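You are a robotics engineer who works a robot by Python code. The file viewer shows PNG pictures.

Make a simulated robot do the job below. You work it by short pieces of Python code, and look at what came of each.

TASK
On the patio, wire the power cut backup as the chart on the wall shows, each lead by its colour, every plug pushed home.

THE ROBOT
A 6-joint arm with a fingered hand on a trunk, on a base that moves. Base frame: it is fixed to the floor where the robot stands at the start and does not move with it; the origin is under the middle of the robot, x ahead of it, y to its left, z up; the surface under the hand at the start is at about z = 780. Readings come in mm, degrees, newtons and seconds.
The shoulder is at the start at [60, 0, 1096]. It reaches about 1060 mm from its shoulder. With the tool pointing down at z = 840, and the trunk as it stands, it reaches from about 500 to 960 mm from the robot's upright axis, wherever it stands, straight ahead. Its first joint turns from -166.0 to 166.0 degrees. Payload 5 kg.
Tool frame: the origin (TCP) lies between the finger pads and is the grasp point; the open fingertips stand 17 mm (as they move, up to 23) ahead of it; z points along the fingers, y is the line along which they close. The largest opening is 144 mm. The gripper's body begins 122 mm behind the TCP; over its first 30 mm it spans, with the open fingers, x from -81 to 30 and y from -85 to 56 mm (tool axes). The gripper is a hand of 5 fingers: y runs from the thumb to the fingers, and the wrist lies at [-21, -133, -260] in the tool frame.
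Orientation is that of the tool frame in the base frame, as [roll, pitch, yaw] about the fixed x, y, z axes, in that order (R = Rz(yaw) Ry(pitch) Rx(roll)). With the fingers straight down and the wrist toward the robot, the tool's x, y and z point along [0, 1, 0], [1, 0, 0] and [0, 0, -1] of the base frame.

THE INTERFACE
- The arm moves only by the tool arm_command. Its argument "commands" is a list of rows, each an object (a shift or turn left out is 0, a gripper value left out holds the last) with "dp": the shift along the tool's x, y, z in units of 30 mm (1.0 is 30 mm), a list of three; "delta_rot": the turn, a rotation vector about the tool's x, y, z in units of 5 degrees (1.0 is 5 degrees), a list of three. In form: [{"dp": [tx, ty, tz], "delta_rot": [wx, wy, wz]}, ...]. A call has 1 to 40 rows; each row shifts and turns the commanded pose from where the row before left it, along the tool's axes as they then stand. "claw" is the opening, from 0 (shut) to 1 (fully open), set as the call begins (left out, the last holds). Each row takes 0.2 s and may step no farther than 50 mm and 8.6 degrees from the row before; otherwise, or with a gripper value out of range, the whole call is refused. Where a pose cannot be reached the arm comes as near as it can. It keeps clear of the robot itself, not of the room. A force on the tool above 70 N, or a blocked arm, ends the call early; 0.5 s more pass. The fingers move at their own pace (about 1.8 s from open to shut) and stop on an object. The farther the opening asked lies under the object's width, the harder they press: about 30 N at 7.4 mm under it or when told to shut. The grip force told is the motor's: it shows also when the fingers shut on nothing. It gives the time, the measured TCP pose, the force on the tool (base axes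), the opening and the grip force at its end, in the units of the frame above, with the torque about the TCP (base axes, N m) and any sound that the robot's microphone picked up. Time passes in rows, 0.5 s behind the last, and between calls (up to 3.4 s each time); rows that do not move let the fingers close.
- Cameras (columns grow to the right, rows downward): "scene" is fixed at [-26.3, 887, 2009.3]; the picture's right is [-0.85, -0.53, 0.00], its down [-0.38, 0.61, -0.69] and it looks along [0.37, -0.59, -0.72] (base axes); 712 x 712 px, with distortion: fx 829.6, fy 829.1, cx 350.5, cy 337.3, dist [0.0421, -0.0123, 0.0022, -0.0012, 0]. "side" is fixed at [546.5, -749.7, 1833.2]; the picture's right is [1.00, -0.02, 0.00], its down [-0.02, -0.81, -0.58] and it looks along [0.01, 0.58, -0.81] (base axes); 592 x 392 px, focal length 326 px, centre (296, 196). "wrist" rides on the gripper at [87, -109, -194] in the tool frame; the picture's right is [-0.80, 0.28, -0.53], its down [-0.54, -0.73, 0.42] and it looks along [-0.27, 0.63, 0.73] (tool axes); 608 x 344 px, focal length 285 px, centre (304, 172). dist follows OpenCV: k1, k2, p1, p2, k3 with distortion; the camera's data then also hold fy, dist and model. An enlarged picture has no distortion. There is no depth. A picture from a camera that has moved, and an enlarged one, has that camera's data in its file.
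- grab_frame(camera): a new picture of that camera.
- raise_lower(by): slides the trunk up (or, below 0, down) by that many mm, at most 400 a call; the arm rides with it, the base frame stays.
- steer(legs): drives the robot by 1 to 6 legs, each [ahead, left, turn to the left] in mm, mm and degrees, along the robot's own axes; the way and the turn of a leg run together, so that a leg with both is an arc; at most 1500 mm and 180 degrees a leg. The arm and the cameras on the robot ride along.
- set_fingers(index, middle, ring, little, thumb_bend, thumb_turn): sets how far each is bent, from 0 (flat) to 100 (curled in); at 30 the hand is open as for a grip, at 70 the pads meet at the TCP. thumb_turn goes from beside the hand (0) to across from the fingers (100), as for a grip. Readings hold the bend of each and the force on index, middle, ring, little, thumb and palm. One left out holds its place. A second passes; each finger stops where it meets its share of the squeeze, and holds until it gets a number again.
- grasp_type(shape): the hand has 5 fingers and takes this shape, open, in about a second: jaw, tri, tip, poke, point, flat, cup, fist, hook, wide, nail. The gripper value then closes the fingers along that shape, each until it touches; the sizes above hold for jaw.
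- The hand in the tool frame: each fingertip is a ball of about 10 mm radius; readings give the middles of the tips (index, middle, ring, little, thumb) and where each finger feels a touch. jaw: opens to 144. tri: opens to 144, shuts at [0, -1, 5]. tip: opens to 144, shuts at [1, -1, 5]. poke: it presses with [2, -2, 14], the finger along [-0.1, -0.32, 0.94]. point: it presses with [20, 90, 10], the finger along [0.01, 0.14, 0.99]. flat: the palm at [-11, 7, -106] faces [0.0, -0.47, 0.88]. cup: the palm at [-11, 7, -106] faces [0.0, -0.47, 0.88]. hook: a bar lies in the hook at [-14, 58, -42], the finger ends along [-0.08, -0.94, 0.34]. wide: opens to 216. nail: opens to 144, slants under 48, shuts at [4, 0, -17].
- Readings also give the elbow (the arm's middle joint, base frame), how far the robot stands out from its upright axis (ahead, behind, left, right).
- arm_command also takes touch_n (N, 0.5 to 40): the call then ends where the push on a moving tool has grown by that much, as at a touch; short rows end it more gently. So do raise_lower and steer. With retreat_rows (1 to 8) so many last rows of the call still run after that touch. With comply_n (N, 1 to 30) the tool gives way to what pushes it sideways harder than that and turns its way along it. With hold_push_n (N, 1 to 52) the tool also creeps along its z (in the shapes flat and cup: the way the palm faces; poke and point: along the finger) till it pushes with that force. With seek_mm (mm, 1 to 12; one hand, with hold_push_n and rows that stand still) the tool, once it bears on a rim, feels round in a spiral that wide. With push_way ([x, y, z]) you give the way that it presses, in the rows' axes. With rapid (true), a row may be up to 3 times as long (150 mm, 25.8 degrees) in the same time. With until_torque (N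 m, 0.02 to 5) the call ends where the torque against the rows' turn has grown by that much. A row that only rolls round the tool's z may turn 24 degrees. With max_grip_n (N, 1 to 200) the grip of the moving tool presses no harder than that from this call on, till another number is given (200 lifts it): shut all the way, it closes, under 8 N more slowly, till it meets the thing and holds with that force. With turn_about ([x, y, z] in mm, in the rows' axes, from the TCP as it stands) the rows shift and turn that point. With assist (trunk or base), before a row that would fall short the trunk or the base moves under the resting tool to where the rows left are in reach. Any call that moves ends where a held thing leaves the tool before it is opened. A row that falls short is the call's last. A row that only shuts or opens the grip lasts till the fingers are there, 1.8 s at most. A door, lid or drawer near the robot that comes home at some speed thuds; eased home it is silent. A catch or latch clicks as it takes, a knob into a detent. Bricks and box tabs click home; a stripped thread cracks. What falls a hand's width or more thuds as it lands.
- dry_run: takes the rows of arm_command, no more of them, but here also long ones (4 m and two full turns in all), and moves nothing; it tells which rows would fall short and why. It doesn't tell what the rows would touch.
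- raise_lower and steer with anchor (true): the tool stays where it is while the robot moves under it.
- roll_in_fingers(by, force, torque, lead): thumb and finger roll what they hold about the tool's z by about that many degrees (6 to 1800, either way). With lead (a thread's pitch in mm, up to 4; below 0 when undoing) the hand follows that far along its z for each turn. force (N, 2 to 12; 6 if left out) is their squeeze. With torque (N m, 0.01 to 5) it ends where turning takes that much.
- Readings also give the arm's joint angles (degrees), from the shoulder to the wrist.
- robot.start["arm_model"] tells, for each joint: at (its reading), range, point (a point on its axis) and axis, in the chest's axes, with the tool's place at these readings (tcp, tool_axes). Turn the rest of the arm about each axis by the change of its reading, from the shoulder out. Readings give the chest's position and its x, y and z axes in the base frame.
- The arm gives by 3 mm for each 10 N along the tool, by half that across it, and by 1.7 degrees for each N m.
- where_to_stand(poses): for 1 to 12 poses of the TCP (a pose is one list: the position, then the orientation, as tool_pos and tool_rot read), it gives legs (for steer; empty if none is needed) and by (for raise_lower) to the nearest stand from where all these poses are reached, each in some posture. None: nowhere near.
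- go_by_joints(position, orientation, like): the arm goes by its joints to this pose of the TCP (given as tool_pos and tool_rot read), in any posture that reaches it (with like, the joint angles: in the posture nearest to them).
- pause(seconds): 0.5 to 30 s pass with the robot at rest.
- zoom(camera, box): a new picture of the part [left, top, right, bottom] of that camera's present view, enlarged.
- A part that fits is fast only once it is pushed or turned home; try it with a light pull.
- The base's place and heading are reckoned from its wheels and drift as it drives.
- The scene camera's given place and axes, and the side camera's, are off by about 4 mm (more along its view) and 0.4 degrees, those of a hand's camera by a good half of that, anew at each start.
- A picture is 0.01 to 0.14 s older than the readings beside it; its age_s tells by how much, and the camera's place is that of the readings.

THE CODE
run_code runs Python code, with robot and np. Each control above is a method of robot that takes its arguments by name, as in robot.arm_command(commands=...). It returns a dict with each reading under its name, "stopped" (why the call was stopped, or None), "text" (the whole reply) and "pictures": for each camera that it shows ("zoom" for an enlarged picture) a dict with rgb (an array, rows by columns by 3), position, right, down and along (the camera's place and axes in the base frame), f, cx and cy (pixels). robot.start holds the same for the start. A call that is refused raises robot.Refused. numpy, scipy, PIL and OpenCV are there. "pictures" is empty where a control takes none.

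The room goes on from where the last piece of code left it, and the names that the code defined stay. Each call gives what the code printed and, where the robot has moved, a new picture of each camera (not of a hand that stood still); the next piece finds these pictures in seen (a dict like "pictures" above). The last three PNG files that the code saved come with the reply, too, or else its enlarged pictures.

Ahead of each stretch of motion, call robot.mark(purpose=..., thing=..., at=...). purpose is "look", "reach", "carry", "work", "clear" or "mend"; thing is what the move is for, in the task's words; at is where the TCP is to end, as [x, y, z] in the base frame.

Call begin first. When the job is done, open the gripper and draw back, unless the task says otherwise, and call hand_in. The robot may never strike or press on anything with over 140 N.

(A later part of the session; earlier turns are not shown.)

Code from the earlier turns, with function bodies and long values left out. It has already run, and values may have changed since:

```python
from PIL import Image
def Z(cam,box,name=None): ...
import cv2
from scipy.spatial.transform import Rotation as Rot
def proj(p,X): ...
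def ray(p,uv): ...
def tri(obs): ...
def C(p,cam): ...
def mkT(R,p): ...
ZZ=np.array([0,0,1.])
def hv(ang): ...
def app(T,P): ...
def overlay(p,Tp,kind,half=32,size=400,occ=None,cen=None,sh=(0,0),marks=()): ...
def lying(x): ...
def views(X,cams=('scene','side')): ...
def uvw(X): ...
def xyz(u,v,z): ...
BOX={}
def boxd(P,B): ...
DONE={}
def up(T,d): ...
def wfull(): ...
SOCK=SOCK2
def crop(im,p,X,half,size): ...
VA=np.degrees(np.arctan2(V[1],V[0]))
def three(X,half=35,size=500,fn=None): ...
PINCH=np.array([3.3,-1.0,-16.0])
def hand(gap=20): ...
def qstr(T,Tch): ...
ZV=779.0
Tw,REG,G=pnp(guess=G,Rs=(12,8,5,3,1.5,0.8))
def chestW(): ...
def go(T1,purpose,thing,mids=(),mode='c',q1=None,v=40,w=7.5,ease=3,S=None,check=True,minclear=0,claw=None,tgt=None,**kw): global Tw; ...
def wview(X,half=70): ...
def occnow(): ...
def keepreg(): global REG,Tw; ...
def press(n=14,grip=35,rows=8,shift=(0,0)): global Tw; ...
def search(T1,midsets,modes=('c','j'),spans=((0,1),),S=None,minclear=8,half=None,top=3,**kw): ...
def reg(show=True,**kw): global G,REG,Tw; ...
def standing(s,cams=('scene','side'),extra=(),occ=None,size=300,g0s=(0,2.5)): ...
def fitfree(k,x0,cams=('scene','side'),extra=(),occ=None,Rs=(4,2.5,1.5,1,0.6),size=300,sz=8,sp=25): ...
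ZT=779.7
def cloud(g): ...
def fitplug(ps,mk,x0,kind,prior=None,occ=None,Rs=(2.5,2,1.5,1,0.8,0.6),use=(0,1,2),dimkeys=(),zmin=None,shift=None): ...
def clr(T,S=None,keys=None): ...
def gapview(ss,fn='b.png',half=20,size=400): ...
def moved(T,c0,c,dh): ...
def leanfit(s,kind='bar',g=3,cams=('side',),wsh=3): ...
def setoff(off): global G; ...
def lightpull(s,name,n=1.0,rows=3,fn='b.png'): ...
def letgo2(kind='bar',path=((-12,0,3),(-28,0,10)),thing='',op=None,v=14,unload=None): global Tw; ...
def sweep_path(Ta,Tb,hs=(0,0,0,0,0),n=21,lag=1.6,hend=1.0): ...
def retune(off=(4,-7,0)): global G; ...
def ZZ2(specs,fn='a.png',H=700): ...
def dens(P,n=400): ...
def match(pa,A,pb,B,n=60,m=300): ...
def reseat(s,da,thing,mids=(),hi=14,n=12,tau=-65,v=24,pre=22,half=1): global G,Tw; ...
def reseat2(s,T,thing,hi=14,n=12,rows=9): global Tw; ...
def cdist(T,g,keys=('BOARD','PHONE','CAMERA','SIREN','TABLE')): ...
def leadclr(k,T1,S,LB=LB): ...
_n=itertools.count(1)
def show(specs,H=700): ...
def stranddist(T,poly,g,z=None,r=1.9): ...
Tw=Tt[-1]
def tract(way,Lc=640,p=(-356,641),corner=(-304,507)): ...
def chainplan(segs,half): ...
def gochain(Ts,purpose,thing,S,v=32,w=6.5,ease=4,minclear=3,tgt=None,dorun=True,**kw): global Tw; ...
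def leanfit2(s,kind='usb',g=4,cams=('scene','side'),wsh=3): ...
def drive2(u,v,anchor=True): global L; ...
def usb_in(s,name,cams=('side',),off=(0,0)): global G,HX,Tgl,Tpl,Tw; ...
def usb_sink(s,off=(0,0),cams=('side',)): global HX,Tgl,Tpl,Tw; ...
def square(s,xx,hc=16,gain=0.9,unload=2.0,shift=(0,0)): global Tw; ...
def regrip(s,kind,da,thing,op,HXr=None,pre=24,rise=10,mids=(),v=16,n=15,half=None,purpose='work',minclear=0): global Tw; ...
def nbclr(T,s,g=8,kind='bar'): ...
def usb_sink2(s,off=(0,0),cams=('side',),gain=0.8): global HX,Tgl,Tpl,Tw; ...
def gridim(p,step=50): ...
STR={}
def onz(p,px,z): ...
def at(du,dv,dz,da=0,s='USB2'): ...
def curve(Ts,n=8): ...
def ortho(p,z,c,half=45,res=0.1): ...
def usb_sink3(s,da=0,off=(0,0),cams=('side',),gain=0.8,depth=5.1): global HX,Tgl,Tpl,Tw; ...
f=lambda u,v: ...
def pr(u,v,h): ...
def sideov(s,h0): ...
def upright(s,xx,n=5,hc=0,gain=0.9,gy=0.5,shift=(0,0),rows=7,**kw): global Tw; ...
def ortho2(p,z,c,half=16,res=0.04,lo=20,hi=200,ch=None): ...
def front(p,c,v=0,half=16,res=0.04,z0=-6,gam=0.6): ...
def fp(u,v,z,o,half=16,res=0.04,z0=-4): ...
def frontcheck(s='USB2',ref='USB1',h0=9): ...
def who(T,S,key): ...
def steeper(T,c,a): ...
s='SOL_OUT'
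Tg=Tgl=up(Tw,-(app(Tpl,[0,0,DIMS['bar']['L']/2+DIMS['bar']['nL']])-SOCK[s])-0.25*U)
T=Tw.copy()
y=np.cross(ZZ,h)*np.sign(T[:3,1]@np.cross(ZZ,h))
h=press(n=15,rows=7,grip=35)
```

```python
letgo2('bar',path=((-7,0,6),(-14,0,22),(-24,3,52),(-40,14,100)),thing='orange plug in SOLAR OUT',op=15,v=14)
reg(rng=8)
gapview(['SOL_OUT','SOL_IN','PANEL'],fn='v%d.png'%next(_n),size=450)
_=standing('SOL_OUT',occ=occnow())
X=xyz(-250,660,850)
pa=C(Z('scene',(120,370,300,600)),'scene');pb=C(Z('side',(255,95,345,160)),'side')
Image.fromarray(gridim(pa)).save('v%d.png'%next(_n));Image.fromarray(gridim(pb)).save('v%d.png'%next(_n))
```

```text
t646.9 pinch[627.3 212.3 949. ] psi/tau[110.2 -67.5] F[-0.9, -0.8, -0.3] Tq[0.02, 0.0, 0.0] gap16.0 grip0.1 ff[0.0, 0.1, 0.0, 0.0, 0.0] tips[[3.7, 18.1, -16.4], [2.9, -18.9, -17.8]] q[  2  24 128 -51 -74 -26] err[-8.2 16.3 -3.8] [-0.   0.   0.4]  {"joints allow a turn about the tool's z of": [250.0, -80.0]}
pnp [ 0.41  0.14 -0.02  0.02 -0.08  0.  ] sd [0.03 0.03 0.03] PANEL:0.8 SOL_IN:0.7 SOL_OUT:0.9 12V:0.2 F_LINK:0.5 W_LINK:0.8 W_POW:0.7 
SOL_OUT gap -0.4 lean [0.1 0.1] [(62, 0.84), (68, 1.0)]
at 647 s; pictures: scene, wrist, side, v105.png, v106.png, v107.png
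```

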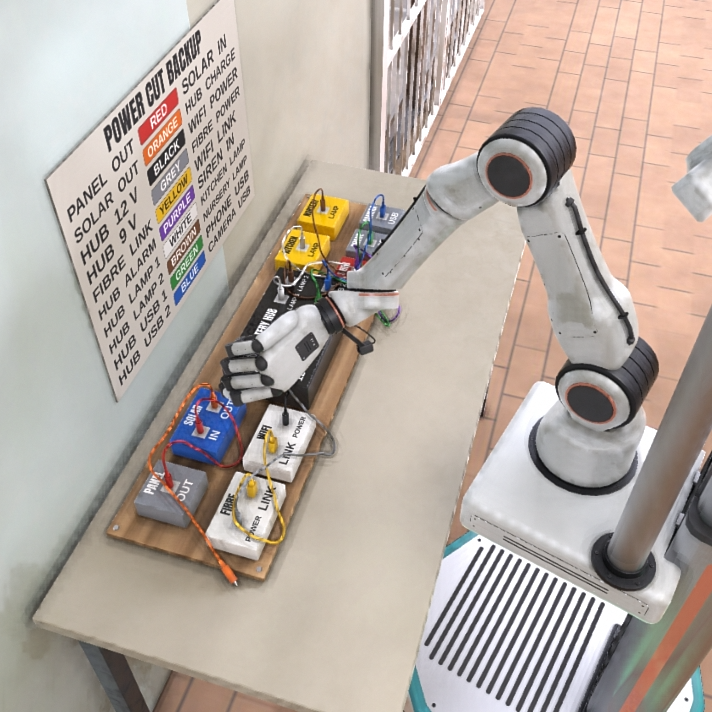

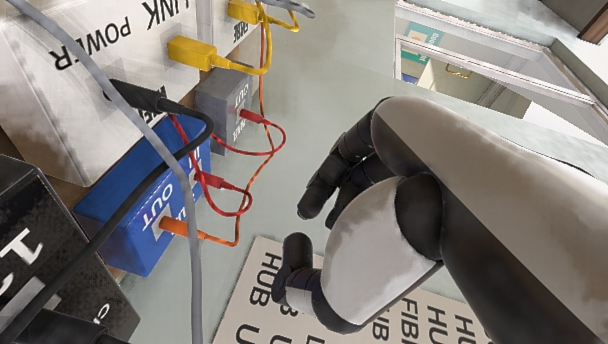

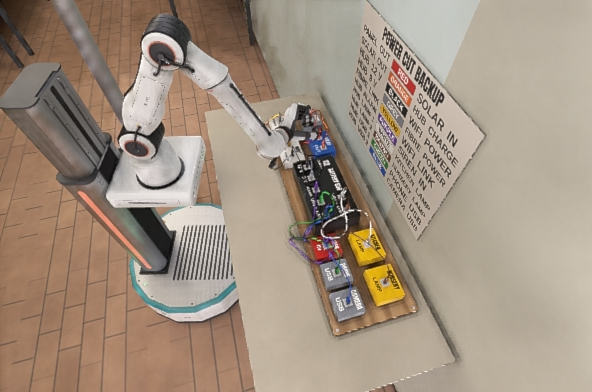

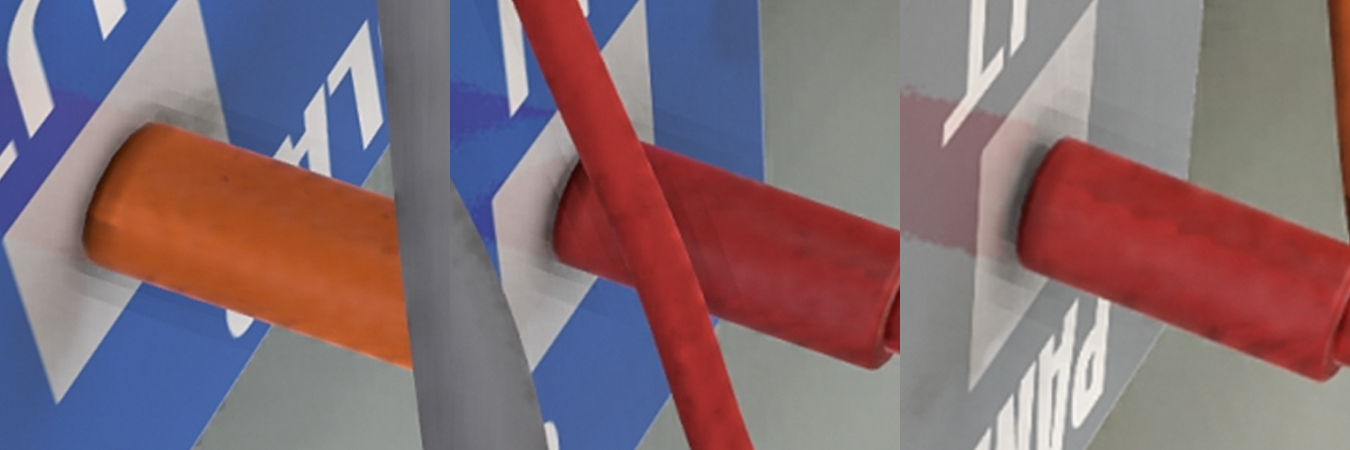

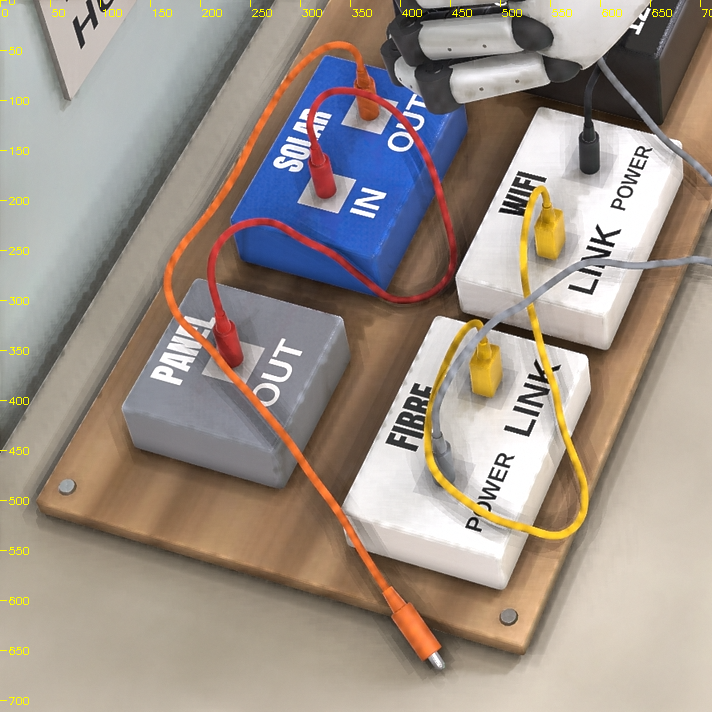

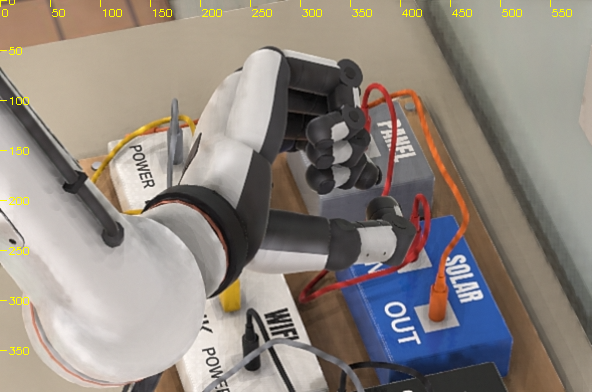

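```python
A=[(363,78),(358,53),(340,46),(310,58),(280,92),(250,145),(215,205),(185,245),(168,280),(175,312),(200,345),(250,395),(300,455),(345,520),(375,568),(390,592)]
pw=REG(wfull())
B=[(198,235),(215,240),(232,244),(238,232),(240,212),(250,185),(265,160),(273,147),(268,128),(261,100),(261,80),(268,55),(267,30),(263,22)]
P,D=match(pa,np.array(A[:14],float),pw,np.array(B,float),n=24)
np.set_printoptions(precision=0);print(np.array([np.r_[uvw(p_),d_] for p_,d_ in zip(P,D)]).T);np.set_printoptions(precision=2)
STR['or']=P
tip=onz(pa,(440,666),ZV+2.3);print('tip',uvw(tip))
o,d=ray(pa,np.array((390,592.)));ts=np.linspace(1200,1500,3001);Q=o+ts[:,None]*d;dist=np.linalg.norm(Q-tip,axis=1);i=np.where(np.diff(np.sign(dist-51.4)))[0];print([uvw(Q[j]) for j in i],dist.min())
three(xyz(-315,565,795),half=45,size=500,fn='v%d.png'%next(_n));
```

```text
[[ -24.  -24.  -32.  -45.  -60.  -75.  -91. -108. -126. -143. -160. -178. -195. -206. -214. -218. -223. -228. -234. -243. -253. -260. -267. -272.]
 [ 715.  716.  728.  737.  742.  746.  747.  747.  747.  747.  748.  749.  748.  742.  733.  721.  708.  695.  682.  667.  652.  640.  629.  621.]
 [ 863.  885.  892.  892.  888.  883.  880.  878.  878.  879.  881.  882.  883.  876.  867.  859.  852.  848.  844.  844.  844.  840.  835.  827.]
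 [   2.    0.    0.    0.    0.    0.    0.    0.    0.    0.    0.    0.    0.    1.    0.    0.    0.    0.    0.    0.    0.    0.    0.    4.]]
tip [-313.17  553.6   781.3 ]
[array([-302.4 ,  580.91,  823.54]), array([-282.46,  594.79,  781.45])] 45.304478954702006
at 647 s; pictures: v108.png
```

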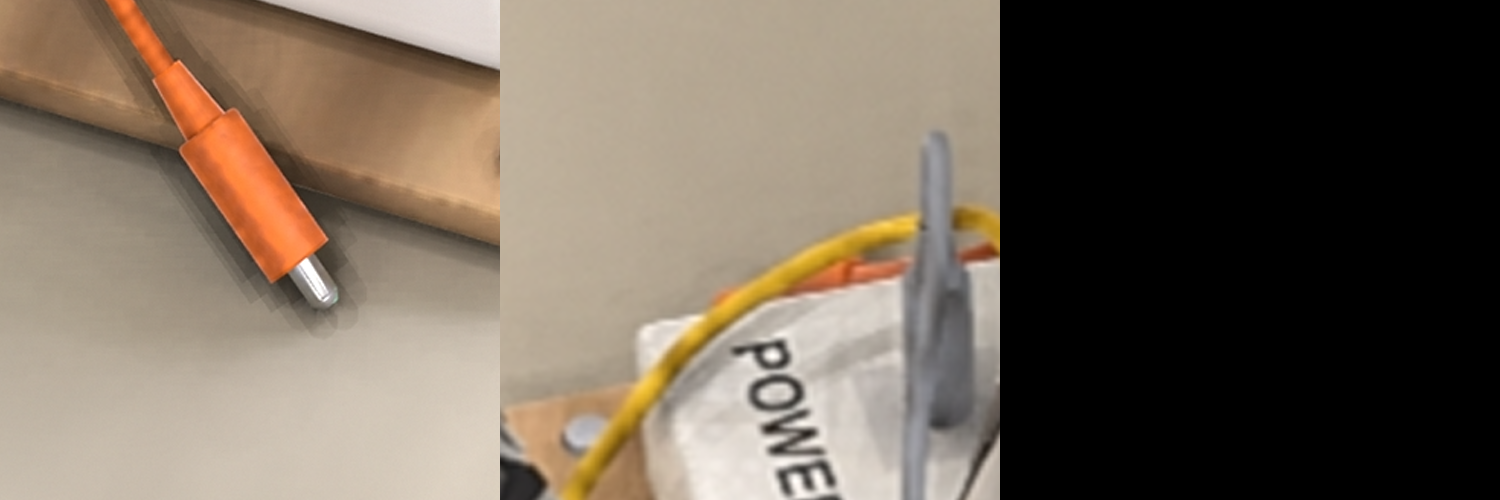

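```python
pa,pb=views(xyz(-305,570,797))
def lin(p,px,py): return p
Image.fromarray(gridim(pa)).save('v%d.png'%next(_n))
im=cv2.resize(gridim(pb),None,fx=2.4,fy=2.4,interpolation=cv2.INTER_CUBIC);Image.fromarray(im).save('v%d.png'%next(_n))
```

```text
at 647 s; pictures: v109.png, v110.png
```

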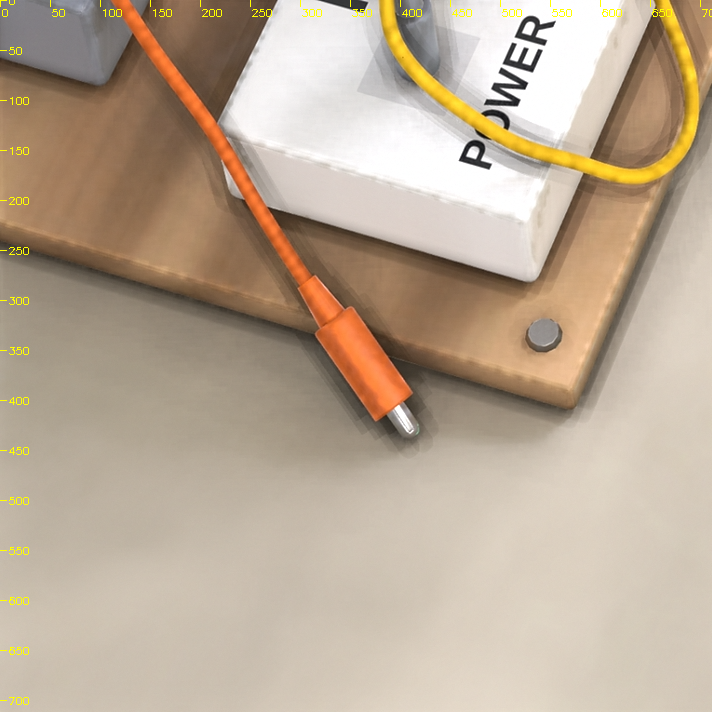

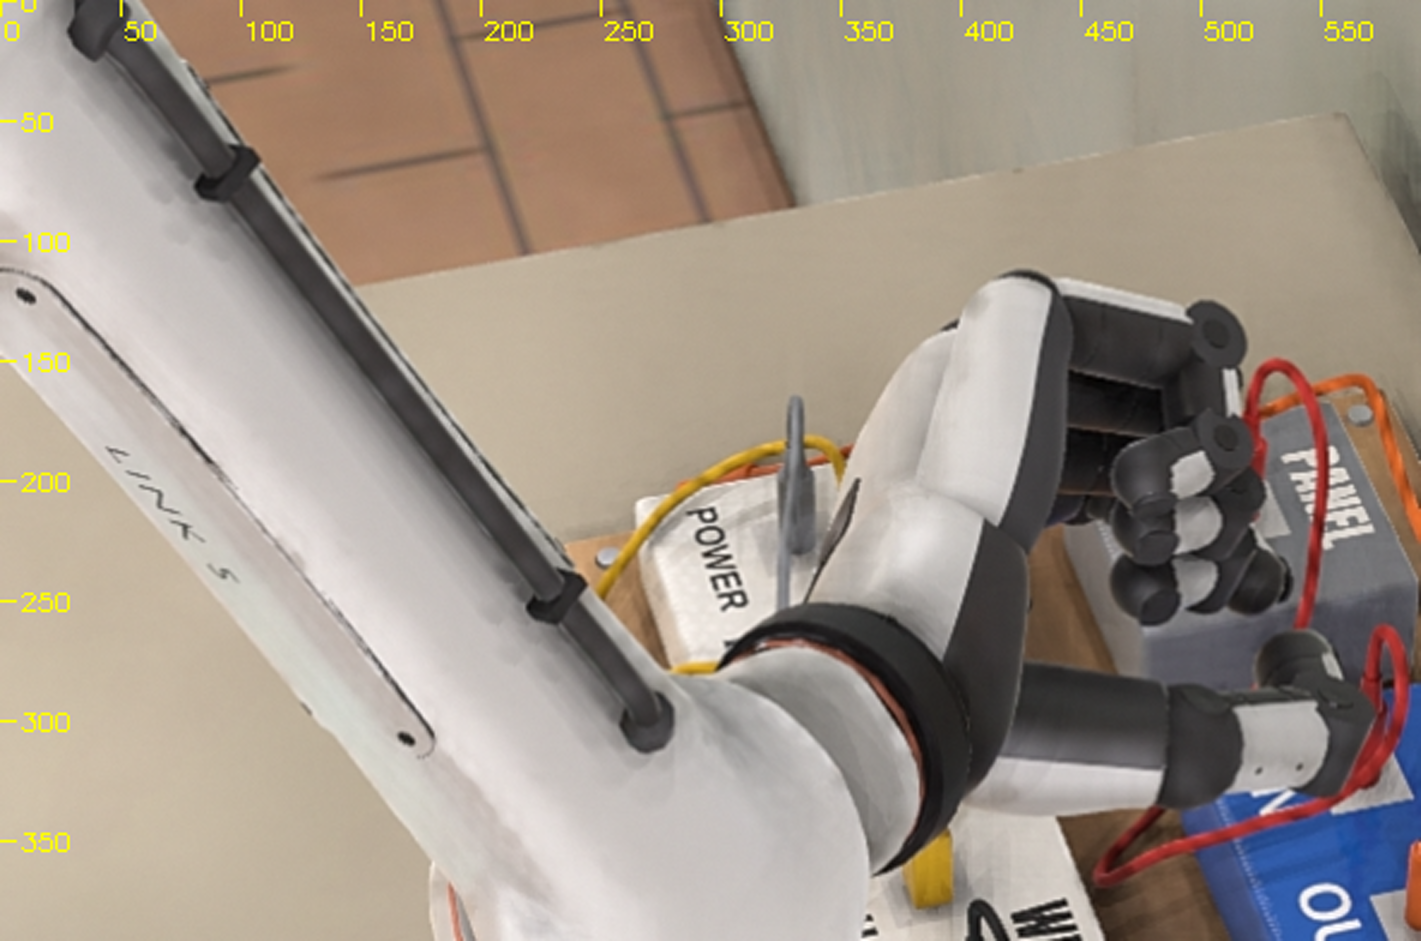

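```python
tail,_e=tri([(pa,np.array((306,281.))),(pb,np.array((312,195.5)))])[:2];print(uvw(tail),_e)
o,d=ray(pa,np.array((414,435.)));ts=np.linspace(1200,1500,3001);Q=o+ts[:,None]*d;dist=np.linalg.norm(Q-tail,axis=1);i=np.where(np.diff(np.sign(dist-50)))[0];print([uvw(Q[j]) for j in i],dist.min(),uvw(Q[dist.argmin()]))
tip=onz(pa,(413,433),ZV+2.6);a=(tip-tail)/np.linalg.norm(tip-tail);c=tail+a*28.7
x0=[c[0],c[1],c[2],np.degrees(np.arctan2(a[1],a[0])),np.degrees(np.arcsin(a[2])),0];print(x0,np.linalg.norm(tip-tail))
xx,im=fitfree('or1',x0,cams=('scene',),sz=2,sp=6,size=600,Rs=(2,1.5,1,0.6));Image.fromarray(np.hstack([im,overlay(pb,lying(xx),'bar',size=600)])).save('v%d.png'%next(_n))
T1p=lying(xx);print(uvw(app(T1p,[0,0,22.7])),uvw(app(T1p,[0,0,-28.7])))
```

```text
[-293.88  583.22  806.68] [5.262985920545342, 5.262985920545252]
[array([-325.52,  544.5 ,  807.01]), array([-307.52,  556.35,  766.83])] 44.47576845651165 [-316.52  550.43  786.92]
[np.float64(468.0794171491573), np.float64(438.5131951515654), np.float64(790.4492361377683), np.float64(161.7770561207999), np.float64(-34.433322569217324), 0] 44.349989321261326
or1 [470.67 438.81 790.87 166.64 -33.25   0.  ] uv [-306.34  565.9   790.87] ang -118 [(150, 0.48)]
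[-315.23  549.13  778.43] [-295.1   587.11  806.61]
at 647 s; pictures: v111.png
```

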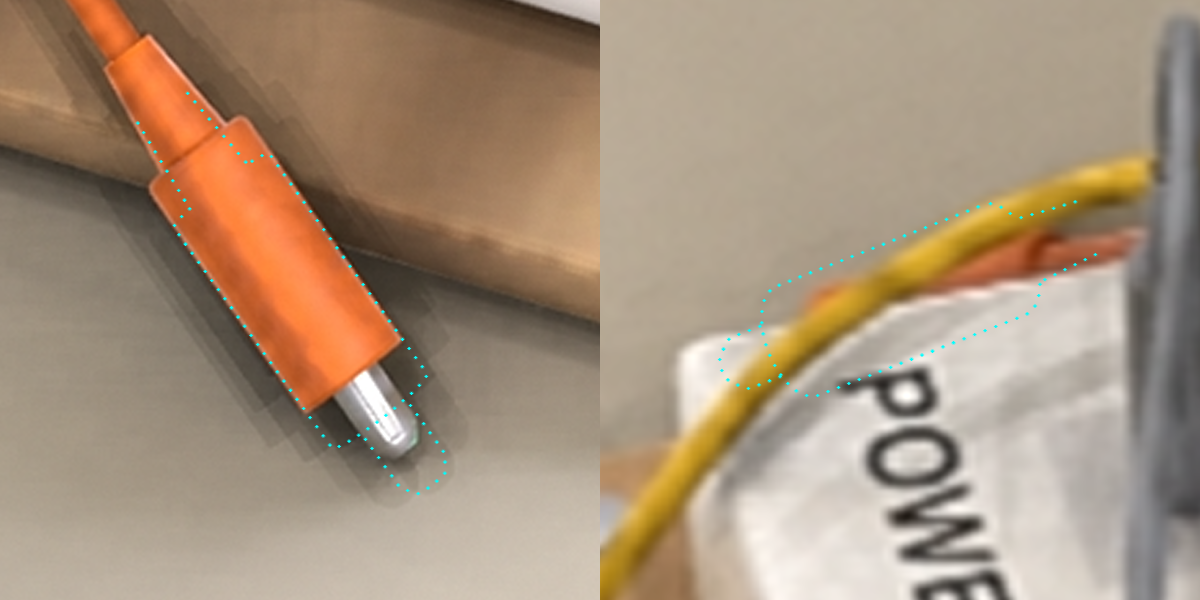

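```python
r_,e1=tri([(pa,np.array((336,320.))),(pb,np.array((312,203.5)))])[:2];f_,e2=tri([(pa,np.array((394,407.))),(pb,np.array((286,211.)))])[:2]
print(uvw(r_),e1,uvw(f_),e2,np.linalg.norm(f_-r_))
a=(f_-r_)/np.linalg.norm(f_-r_);c=(r_+f_)/2
best=[]
for dz in(-4,0,4):
  for pit in(-15,-25,-35):
    o,d=ray(pa,np.array((365,363.5)));cc=o+d*(c[2]+dz-o[2])/d[2]
    # axis in the plane of the two scene rays, at the given pitch
    n=np.cross(ray(pa,np.array((336,320.)))[1],ray(pa,np.array((394,407.)))[1]);hs=np.arange(120,200,0.25);ax=np.array([hv(h_)*np.cos(np.radians(pit))+ZZ*np.sin(np.radians(pit)) for h_ in hs]);h_=hs[np.abs(ax@n).argmin()]
    x0=np.array([*cc,h_,pit,0]);xx,Tq,q,sh=fitplug([pa],lying,x0,'bar',prior=lambda v:[(v[2]-x0[2])/0.3,(v[4]-x0[4])/0.5,v[5]/0.1],Rs=(2,1.5,1,0.6))
    print(dz,pit,uvw(xx[:3]),xx[3:5].round(0),q,'tip z %.1f'%app(Tq,[0,0,22.7])[2],'side ends',proj(pb,app(Tq,[0,0,13.7])).round(0),proj(pb,app(Tq,[0,0,-13.7])).round(0));best.append((xx,Tq))
Image.fromarray(np.hstack([overlay(pb,best[i][1],'bar',size=500,cen=c) for i in(1,4,7)])).save('v%d.png'%next(_n))
```

```text
[-296.21  579.32  795.24] [1.0236751500848416, 1.0236751500848493] [-308.35  559.9   781.56] [0.23471834292086205, 0.23471834292091978] 26.682107107980215
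-4 -15 [-300.41  572.08  784.41] [162. -15.] [(142, 0.93)] tip z 778.5 side ends [288. 212.] [319. 212.]
-4 -25 [-300.48  571.97  784.43] [164. -25.] [(146, 0.94)] tip z 774.9 side ends [289. 215.] [318. 209.]
-4 -35 [-300.37  572.14  784.41] [167. -35.] [(150, 0.92)] tip z 771.4 side ends [290. 217.] [317. 206.]
0 -15 [-302.23  570.85  788.41] [162. -15.] [(141, 0.92)] tip z 782.5 side ends [286. 207.] [317. 207.]
0 -25 [-302.36  570.69  788.42] [164. -25.] [(146, 0.92)] tip z 778.9 side ends [286. 209.] [316. 204.]
0 -35 [-302.18  570.9   788.41] [166. -35.] [(150, 0.91)] tip z 775.4 side ends [288. 212.] [315. 201.]
4 -15 [-304.06  569.6   792.4 ] [162. -15.] [(141, 0.87)] tip z 786.5 side ends [283. 202.] [315. 201.]
4 -25 [-304.18  569.46  792.42] [164. -25.] [(146, 0.89)] tip z 782.9 side ends [284. 204.] [314. 198.]
4 -35 [-304.01  569.68  792.4 ] [166. -35.] [(150, 0.88)] tip z 779.4 side ends [286. 207.] [312. 196.]
at 647 s; pictures: v112.png
```

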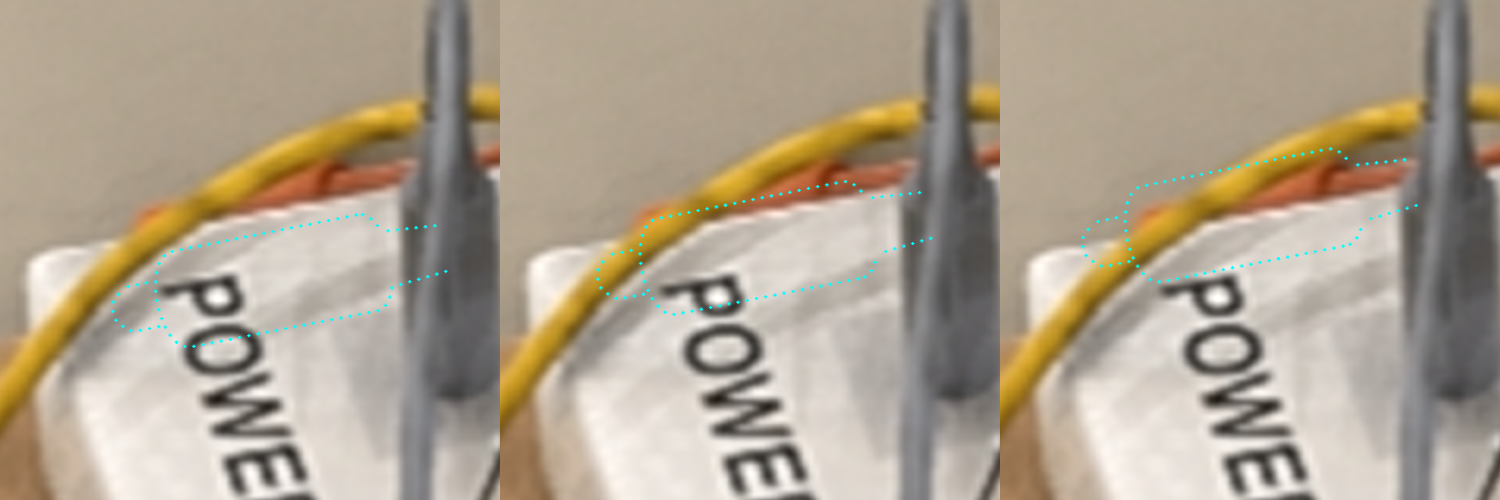

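```python
o,d=ray(pa,np.array((365,363.5)));cc=o+d*(790.6-o[2])/d[2];x0=np.array([*cc,165,-27,0])
xx,Tq,q,sh=fitplug([pa],lying,x0,'bar',prior=lambda v:[(v[2]-x0[2])/0.3,(v[4]-x0[4])/0.5,v[5]/0.1],Rs=(2,1.5,1,0.6));X1=xx.copy();print(uvw(xx[:3]),xx[3:],q)
_CL={g:cloud(g)[::4] for g in(4,13,14,15,16)}
BX={k_:BOX[k_].copy() for k_ in('FIBRE','BOARD','TABLE','PANEL')};BX['TABLE'][1,2]=ZT;BX['FIBRE'][1,2]=825.2;BX['BOARD'][1,2]=791.4
def freepick(x,al,phi,yaw=0,back=6,lat=0,dep=-9.5):
    P_=lying(x);a=P_[:3,2];n=P_[:3,1];c=P_[:3,3]-back*a
    s_,c_=np.sin(np.radians(al)),np.cos(np.radians(al));z=s_*a-c_*n;xa=c_*a+s_*n;R=np.array([xa,np.cross(z,xa),z]).T
    Rr=Rot.from_rotvec(a*np.radians(phi)).as_matrix()
    if (Rr@R)[2,1]*phi>0: Rr=Rr.T
    R=Rr@R;R=Rot.from_rotvec(Rr@n*np.radians(yaw)).as_matrix()@R
    # the plug's axis passes the pinch line at tool depth dep
    p0=np.array([6.3,-0.6+lat,dep]);ax=np.array([c_,0,s_]);pg=p0-ax*((p0-PINCH)@ax)
    return mkT(R,c-R@pg)
def envd(T,g):
    P_=uvw(app(T,_CL[g]));return {k_:round(float(boxd(P_,B).min()),1) for k_,B in BX.items()}
def pdist(T,x,g):
    Q=app(np.linalg.inv(lying(x))@T,_CL[g]);r=np.hypot(Q[:,0],Q[:,1]);out=[]
    for s0,s1,rad in((-13.7,13.7,5.9),(-26,-13.7,3.6),(13.7,23,2.8)):
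        e=np.maximum(np.maximum(s0-Q[:,2],Q[:,2]-s1),0);out.append(np.where(e>0,np.hypot(e,np.maximum(r-rad,0)),r-rad).min())
    return round(float(min(out)),1)
res=[]
for al in(24,30,36):
 for phi in(15,20,25,30,35):
  for yaw in(-20,-10,0,10):
   for lat in(-2,0):
    for dep in(-8,-10):
     T=freepick(X1,al,phi,yaw,6,lat,dep);e=envd(T,14);e2=envd(T,4);res.append((min(min(e.values()),min(e2.values())),pdist(T,X1,14),al,phi,yaw,lat,dep,e,e2))
res.sort(key=lambda r:-min(r[0],r[1]+1))
for r in res[:14]: print(r)
```

```text
[-303.44  569.89  790.62] [164.43 -27.11   0.  ] [(153, 0.91)]
(0.0, -0.5, 24, 30, -20, 0, -8, {'FIBRE': 0.9, 'BOARD': 0.4, 'TABLE': 0.0, 'PANEL': 31.9}, {'FIBRE': 1.2, 'BOARD': -0.0, 'TABLE': 1.3, 'PANEL': 31.9})
(-1.1, -0.7, 30, 30, -20, 0, -8, {'FIBRE': -0.2, 'BOARD': -0.3, 'TABLE': 0.8, 'PANEL': 27.0}, {'FIBRE': -0.2, 'BOARD': -1.1, 'TABLE': 2.1, 'PANEL': 27.0})
(-0.5, -2.3, 24, 30, -20, -2, -8, {'FIBRE': -0.0, 'BOARD': 0.3, 'TABLE': -0.5, 'PANEL': 30.8}, {'FIBRE': 0.9, 'BOARD': -0.5, 'TABLE': 0.8, 'PANEL': 30.8})
(-1.3, -0.5, 24, 25, -20, 0, -8, {'FIBRE': -0.1, 'BOARD': -0.3, 'TABLE': 3.5, 'PANEL': 32.3}, {'FIBRE': -1.3, 'BOARD': -0.5, 'TABLE': 4.5, 'PANEL': 32.3})
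(-1.4, -2.3, 24, 25, -20, -2, -8, {'FIBRE': -1.4, 'BOARD': -0.3, 'TABLE': 3.1, 'PANEL': 31.3}, {'FIBRE': -0.8, 'BOARD': -0.3, 'TABLE': 4.1, 'PANEL': 31.3})
(-1.4, -0.0, 24, 30, -20, 0, -10, {'FIBRE': 0.7, 'BOARD': -1.0, 'TABLE': -1.4, 'PANEL': 30.9}, {'FIBRE': 0.1, 'BOARD': -1.4, 'TABLE': -0.1, 'PANEL': 30.9})
(-1.4, -2.6, 30, 25, -20, -2, -8, {'FIBRE': -1.4, 'BOARD': -1.2, 'TABLE': 3.9, 'PANEL': 26.3}, {'FIBRE': -1.4, 'BOARD': -1.1, 'TABLE': 4.9, 'PANEL': 26.3})
(-0.7, -2.6, 30, 30, -20, -2, -8, {'FIBRE': -0.6, 'BOARD': -0.7, 'TABLE': 0.3, 'PANEL': 25.8}, {'FIBRE': -0.5, 'BOARD': -0.5, 'TABLE': 1.6, 'PANEL': 25.8})
(-1.8, -1.7, 24, 25, -20, -2, -10, {'FIBRE': -1.6, 'BOARD': -1.8, 'TABLE': 1.6, 'PANEL': 30.2}, {'FIBRE': -1.3, 'BOARD': -1.4, 'TABLE': 2.6, 'PANEL': 30.2})
(-1.9, -1.7, 24, 30, -20, -2, -10, {'FIBRE': -1.0, 'BOARD': -1.1, 'TABLE': -1.9, 'PANEL': 29.8}, {'FIBRE': -0.2, 'BOARD': -1.6, 'TABLE': -0.6, 'PANEL': 29.8})
(-1.9, -0.7, 30, 25, -20, 0, -8, {'FIBRE': -1.2, 'BOARD': -1.0, 'TABLE': 4.3, 'PANEL': 27.3}, {'FIBRE': -1.9, 'BOARD': -1.0, 'TABLE': 5.3, 'PANEL': 27.3})
(-1.9, -2.1, 30, 30, -20, -2, -10, {'FIBRE': -1.8, 'BOARD': -1.9, 'TABLE': -1.1, 'PANEL': 24.9}, {'FIBRE': -1.8, 'BOARD': -1.9, 'TABLE': 0.3, 'PANEL': 24.9})
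(-2.2, -0.4, 30, 30, -20, 0, -10, {'FIBRE': -1.4, 'BOARD': -1.6, 'TABLE': -0.5, 'PANEL': 26.1}, {'FIBRE': -1.4, 'BOARD': -2.2, 'TABLE': 0.8, 'PANEL': 26.1})
(-2.3, -0.0, 24, 25, -20, 0, -10, {'FIBRE': -1.1, 'BOARD': -1.5, 'TABLE': 2.0, 'PANEL': 31.3}, {'FIBRE': -2.3, 'BOARD': -2.0, 'TABLE': 3.0, 'PANEL': 31.3})
at 647 s; pictures: none, as the robot has not moved
```

```python
_CL[18]=cloud(18)[::4];_CL[20]=cloud(20)[::4]
BX['FPOW']=np.array([uvw(SOCK['F_POW'])-[6,6,0],uvw(SOCK['F_POW'])+[6,6,60]]);BX['PPLUG']=np.array([uvw(SOCK['PANEL'])-[6,6,0],uvw(SOCK['PANEL'])+[6,6,50]])
res=[]
for back in(12,17,22):
 for al in(10,18,26):
  for phi in(22,28,34,40):
   for yaw in(-25,-12,0):
    for lat in(-3,0):
     for dep in(-6,-9):
      T=freepick(X1,al,phi,yaw,back,lat,dep);e=envd(T,16);res.append((min(e.values()),pdist(T,X1,16),back,al,phi,yaw,lat,dep,e))
for b_ in(12,17,22):
  for d_ in(-6,-9):
    rr=sorted([r for r in res if r[2]==b_ and r[7]==d_],key=lambda r:-min(r[0],r[1]+1.5))
    for r in rr[:3]: print(r)
```

```text
(1.6, 0.2, 12, 10, 34, -25, 0, -6, {'FIBRE': 4.5, 'BOARD': 4.4, 'TABLE': 1.6, 'PANEL': 47.6, 'FPOW': 29.1, 'PPLUG': 97.2})
(2.5, -0.2, 12, 18, 34, -25, 0, -6, {'FIBRE': 3.2, 'BOARD': 3.6, 'TABLE': 2.5, 'PANEL': 38.0, 'FPOW': 22.8, 'PPLUG': 89.6})
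(2.1, -0.5, 12, 26, 34, -25, 0, -6, {'FIBRE': 2.1, 'BOARD': 3.5, 'TABLE': 3.4, 'PANEL': 30.3, 'FPOW': 18.7, 'PPLUG': 83.0})
(0.6, -0.6, 12, 26, 34, -25, 0, -9, {'FIBRE': 0.6, 'BOARD': 1.6, 'TABLE': 1.4, 'PANEL': 29.0, 'FPOW': 18.0, 'PPLUG': 81.8})
(0.4, -0.0, 12, 18, 34, -25, 0, -9, {'FIBRE': 1.3, 'BOARD': 1.3, 'TABLE': 0.4, 'PANEL': 36.0, 'FPOW': 21.7, 'PPLUG': 88.3})
(-0.1, 0.6, 12, 10, 28, -25, 0, -9, {'FIBRE': -0.1, 'BOARD': 1.5, 'TABLE': 3.4, 'PANEL': 46.1, 'FPOW': 22.8, 'PPLUG': 95.6})
(2.3, 0.2, 17, 10, 34, -25, 0, -6, {'FIBRE': 2.3, 'BOARD': 5.1, 'TABLE': 3.9, 'PANEL': 45.6, 'FPOW': 29.6, 'PPLUG': 92.9})
(1.0, -0.2, 17, 18, 34, -25, 0, -6, {'FIBRE': 1.0, 'BOARD': 3.8, 'TABLE': 4.7, 'PANEL': 35.7, 'FPOW': 24.5, 'PPLUG': 85.3})
(1.4, -0.5, 17, 26, 40, -25, 0, -6, {'FIBRE': 3.8, 'BOARD': 1.4, 'TABLE': 1.6, 'PANEL': 27.2, 'FPOW': 23.5, 'PPLUG': 78.7})
(0.3, 0.6, 17, 10, 34, -25, 0, -9, {'FIBRE': 0.3, 'BOARD': 2.2, 'TABLE': 1.7, 'PANEL': 43.1, 'FPOW': 28.2, 'PPLUG': 91.4})
(0.9, -1.9, 17, 10, 34, -25, -3, -9, {'FIBRE': 1.3, 'BOARD': 2.0, 'TABLE': 0.9, 'PANEL': 41.5, 'FPOW': 30.8, 'PPLUG': 90.3})
(-0.4, -0.6, 17, 26, 40, -25, 0, -9, {'FIBRE': 1.8, 'BOARD': -0.4, 'TABLE': -0.2, 'PANEL': 25.9, 'FPOW': 22.7, 'PPLUG': 77.4})
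(1.7, 0.2, 22, 10, 34, -25, 0, -6, {'FIBRE': 1.7, 'BOARD': 5.8, 'TABLE': 6.1, 'PANEL': 43.1, 'FPOW': 30.7, 'PPLUG': 88.7})
(2.2, 0.2, 22, 10, 40, -25, 0, -6, {'FIBRE': 7.1, 'BOARD': 4.7, 'TABLE': 2.2, 'PANEL': 42.1, 'FPOW': 35.5, 'PPLUG': 88.7})
(1.5, 2.3, 22, 18, 34, -12, 0, -6, {'FIBRE': 1.5, 'BOARD': 4.2, 'TABLE': 2.0, 'PANEL': 27.1, 'FPOW': 30.8, 'PPLUG': 82.2})
(1.1, -0.0, 22, 18, 40, -25, 0, -9, {'FIBRE': 1.8, 'BOARD': 1.2, 'TABLE': 1.1, 'PANEL': 31.1, 'FPOW': 28.9, 'PPLUG': 79.6})
(0.2, 0.6, 22, 10, 40, -25, 0, -9, {'FIBRE': 4.3, 'BOARD': 1.7, 'TABLE': 0.2, 'PANEL': 40.1, 'FPOW': 34.0, 'PPLUG': 87.2})
(-0.4, -0.6, 22, 26, 40, -25, 0, -9, {'FIBRE': -0.4, 'BOARD': -0.1, 'TABLE': 2.0, 'PANEL': 23.7, 'FPOW': 25.3, 'PPLUG': 73.0})
at 647 s; pictures: none, as the robot has not moved
```

```python
Pl=np.vstack([STR['or'][:-1],[app(lying(X1),[0,0,-25])]]);print(uvw(Pl[-6:]))
c=xyz(-260,640,840);a=xyz(-275,617,824)-xyz(-245,663,846);a/=np.linalg.norm(a)
XL=np.array([*c,np.degrees(np.arctan2(a[1],a[0])),np.degrees(np.arcsin(a[2])),0]);print(XL[3:],XL[3]-VA+90-360)
for al in(5,12,20):
  for phi in(0,8):
    T=freepick(XL,al,phi,0,0,0,-14);print(al,phi,envd(T,18),clr(T,hand(18))[:3],qstr(T,chestW()).split(' / ')[-1])
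```

```text
[[-234.28  681.53  844.45]
 [-243.3   666.58  844.  ]
 [-252.59  652.46  844.29]
 [-259.96  640.17  839.98]
 [-267.27  628.54  835.03]
 [-292.27  589.14  802.02]]
[161.45 -21.83   0.  ] -123.11134196037196
5 0 {'FIBRE': 6.3, 'BOARD': 39.2, 'TABLE': 50.9, 'PANEL': 21.4, 'FPOW': 5.9, 'PPLUG': 28.3} [(6.7, 'FIBRE'), (10.8, 'relief F_POW'), (11.4, 'plug F_POW')] [-37, 29, 113, -79, -11, 47] self120 arm205
5 8 {'FIBRE': 8.3, 'BOARD': 37.3, 'TABLE': 48.1, 'PANEL': 20.6, 'FPOW': 6.6, 'PPLUG': 28.7} [(9.1, 'FIBRE'), (10.8, 'relief F_POW'), (11.1, 'plug F_POW')] [-39, 30, 108, -162, -10, 132]x self117 arm220
12 0 {'FIBRE': 6.3, 'BOARD': 39.3, 'TABLE': 51.0, 'PANEL': 22.1, 'FPOW': 11.9, 'PPLUG': 20.0} [(6.4, 'FIBRE'), (13.5, 'plug F_POW'), (14.8, 'relief F_POW')] [-34, 31, 110, -101, -18, 75] self109 arm208
12 8 {'FIBRE': 8.2, 'BOARD': 37.7, 'TABLE': 49.3, 'PANEL': 21.4, 'FPOW': 9.9, 'PPLUG': 20.3} [(8.8, 'FIBRE'), (12.4, 'plug F_POW'), (13.7, 'relief F_POW')] [-37, 32, 105, -143, -18, 120] self108 arm220
20 0 {'FIBRE': 6.5, 'BOARD': 39.5, 'TABLE': 51.2, 'PANEL': 23.1, 'FPOW': 15.3, 'PPLUG': 14.0} [(6.0, 'FIBRE'), (15.7, 'plug F_POW'), (19.0, 'relief F_POW')] [-31, 33, 105, -108, -28, 89] self96 arm205
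20 8 {'FIBRE': 8.1, 'BOARD': 37.5, 'TABLE': 49.2, 'PANEL': 21.8, 'FPOW': 12.4, 'PPLUG': 14.2} [(8.4, 'FIBRE'), (13.8, 'plug F_POW'), (16.7, 'relief F_POW')] [-34, 34, 101, -133, -28, 118] self96 arm192
at 647 s; pictures: none, as the robot has not moved
```

```python
Tl=freepick(XL,20,4,0,0,0,-14);Th=up(Tl,45)
k=search(Th,[[xyz(-150,650,990)],[xyz(-120,650,985),xyz(-230,640,975)]],modes=('j',),S=hand(18),minclear=8,lift=(0,0,10),pre=(0,0,40),half=-1)
LB4={'left':np.array([[-262,505,780],[0,605,910]]),'red':np.array([[-225,690,780],[-10,755,920]]),'hub':np.array([[20,560,780],[200,660,946]])}
leadclr(k,Th,hand(18),LB4)
ok=go(Th,'reach','orange lead, near its free plug',S=hand(18),minclear=8,v=32,w=7,ease=4,tgt=Tl,claw=18,**k)
keepreg();reg(rng=8)
pa,pb=views(c);pw=wview(c,110)
Image.fromarray(gridim(pa)).save('v%d.png'%next(_n))
Image.fromarray(np.vstack([cv2.resize(gridim(pb),None,fx=2,fy=2,interpolation=cv2.INTER_CUBIC),cv2.resize(gridim(pw)[:,:592],None,fx=2,fy=2,interpolation=cv2.INTER_CUBIC)])).save('v%d.png'%next(_n))
```

```text
565 mids 0 j  {'ok': True, 'q': [-32, 29, 103, -128, -31, 113], 'marg': 18, 'jump': 4, 'clear': (28.8, 'relief F_POW', (2, -52, -26)), 'arm': 172, 'selfc': 79, 'rot': 84, 'jt': 365, 'mid': (57.4, 'relief F_POW')}
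567 mids 1 j  {'ok': True, 'q': [-32, 29, 103, -128, -31, 113], 'marg': 18, 'jump': 4, 'clear': (28.8, 'relief F_POW', (2, -52, -26)), 'arm': 172, 'selfc': 79, 'rot': 85, 'jt': 365, 'mid': (60.6, 'relief F_POW')}
-31,665,946 ψ109 τ-67 e2 | -39,664,965 ψ109 τ-63 e4 | -83,658,980 ψ109 τ-49 e9 | -144,650,989 ψ102 τ-30 e10 | -190,645,980 ψ90 τ-15 e6 | -243,641,951 ψ78 τ-5 e0 | -259,639,921 ψ69 τ-1 e-3 | -259,639,885 ψ69 τ-1 e-3
left [36, 44, 52, 62, 69, 71, 73, 75, 75, 74, 71, 65, 57, 47, 37, 26, 16, 7, -3, -7]
red [24, 30, 36, 41, 47, 53, 58, 63, 66, 68, 68, 62, 55, 51, 51, 45, 35, 26, 16, 3]
hub [-10, -2, 3, 11, 24, 42, 62, 83, 102, 118, 135, 153, 172, 190, 205, 216, 221, 218, 211, 204]
17 {'ok': True, 'q': [-32, 29, 103, -128, -31, 113], 'marg': 18, 'jump': 3, 'clear': (28.8, 'relief F_POW', (2, -52, -26)), 'arm': 172, 'selfc': 79, 'rot': 84, 'jt': 365, 'mid': (60.2, 'relief F_POW')}
t650.7 pinch[541.6 426.2 888.5] psi/tau[70.8 -1.7] F[-0.1, 0.4, 0.2] Tq[-0.01, 0.03, 0.03] gap17.4 grip0.1 ff[0.1, 0.1, 0.1, 0.1, 0.1] tips[[4.6, 18.9, -15.7], [3.2, -19.4, -19.0]] q[ -32   29  103 -127  -31  113] err[-12.   13.9   2.7] [0.1 0.2 0.8]  {"joints allow a turn about the tool's z of": [10.0, -120.0]}
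pnp [ 0.75 -7.11  0.32 -0.05  0.02 -0.01] sd [0.26 0.26 0.7 ] F_POW:0.4 REJECTED
at 651 s; pictures: scene, wrist, side, v113.png, v114.png
```

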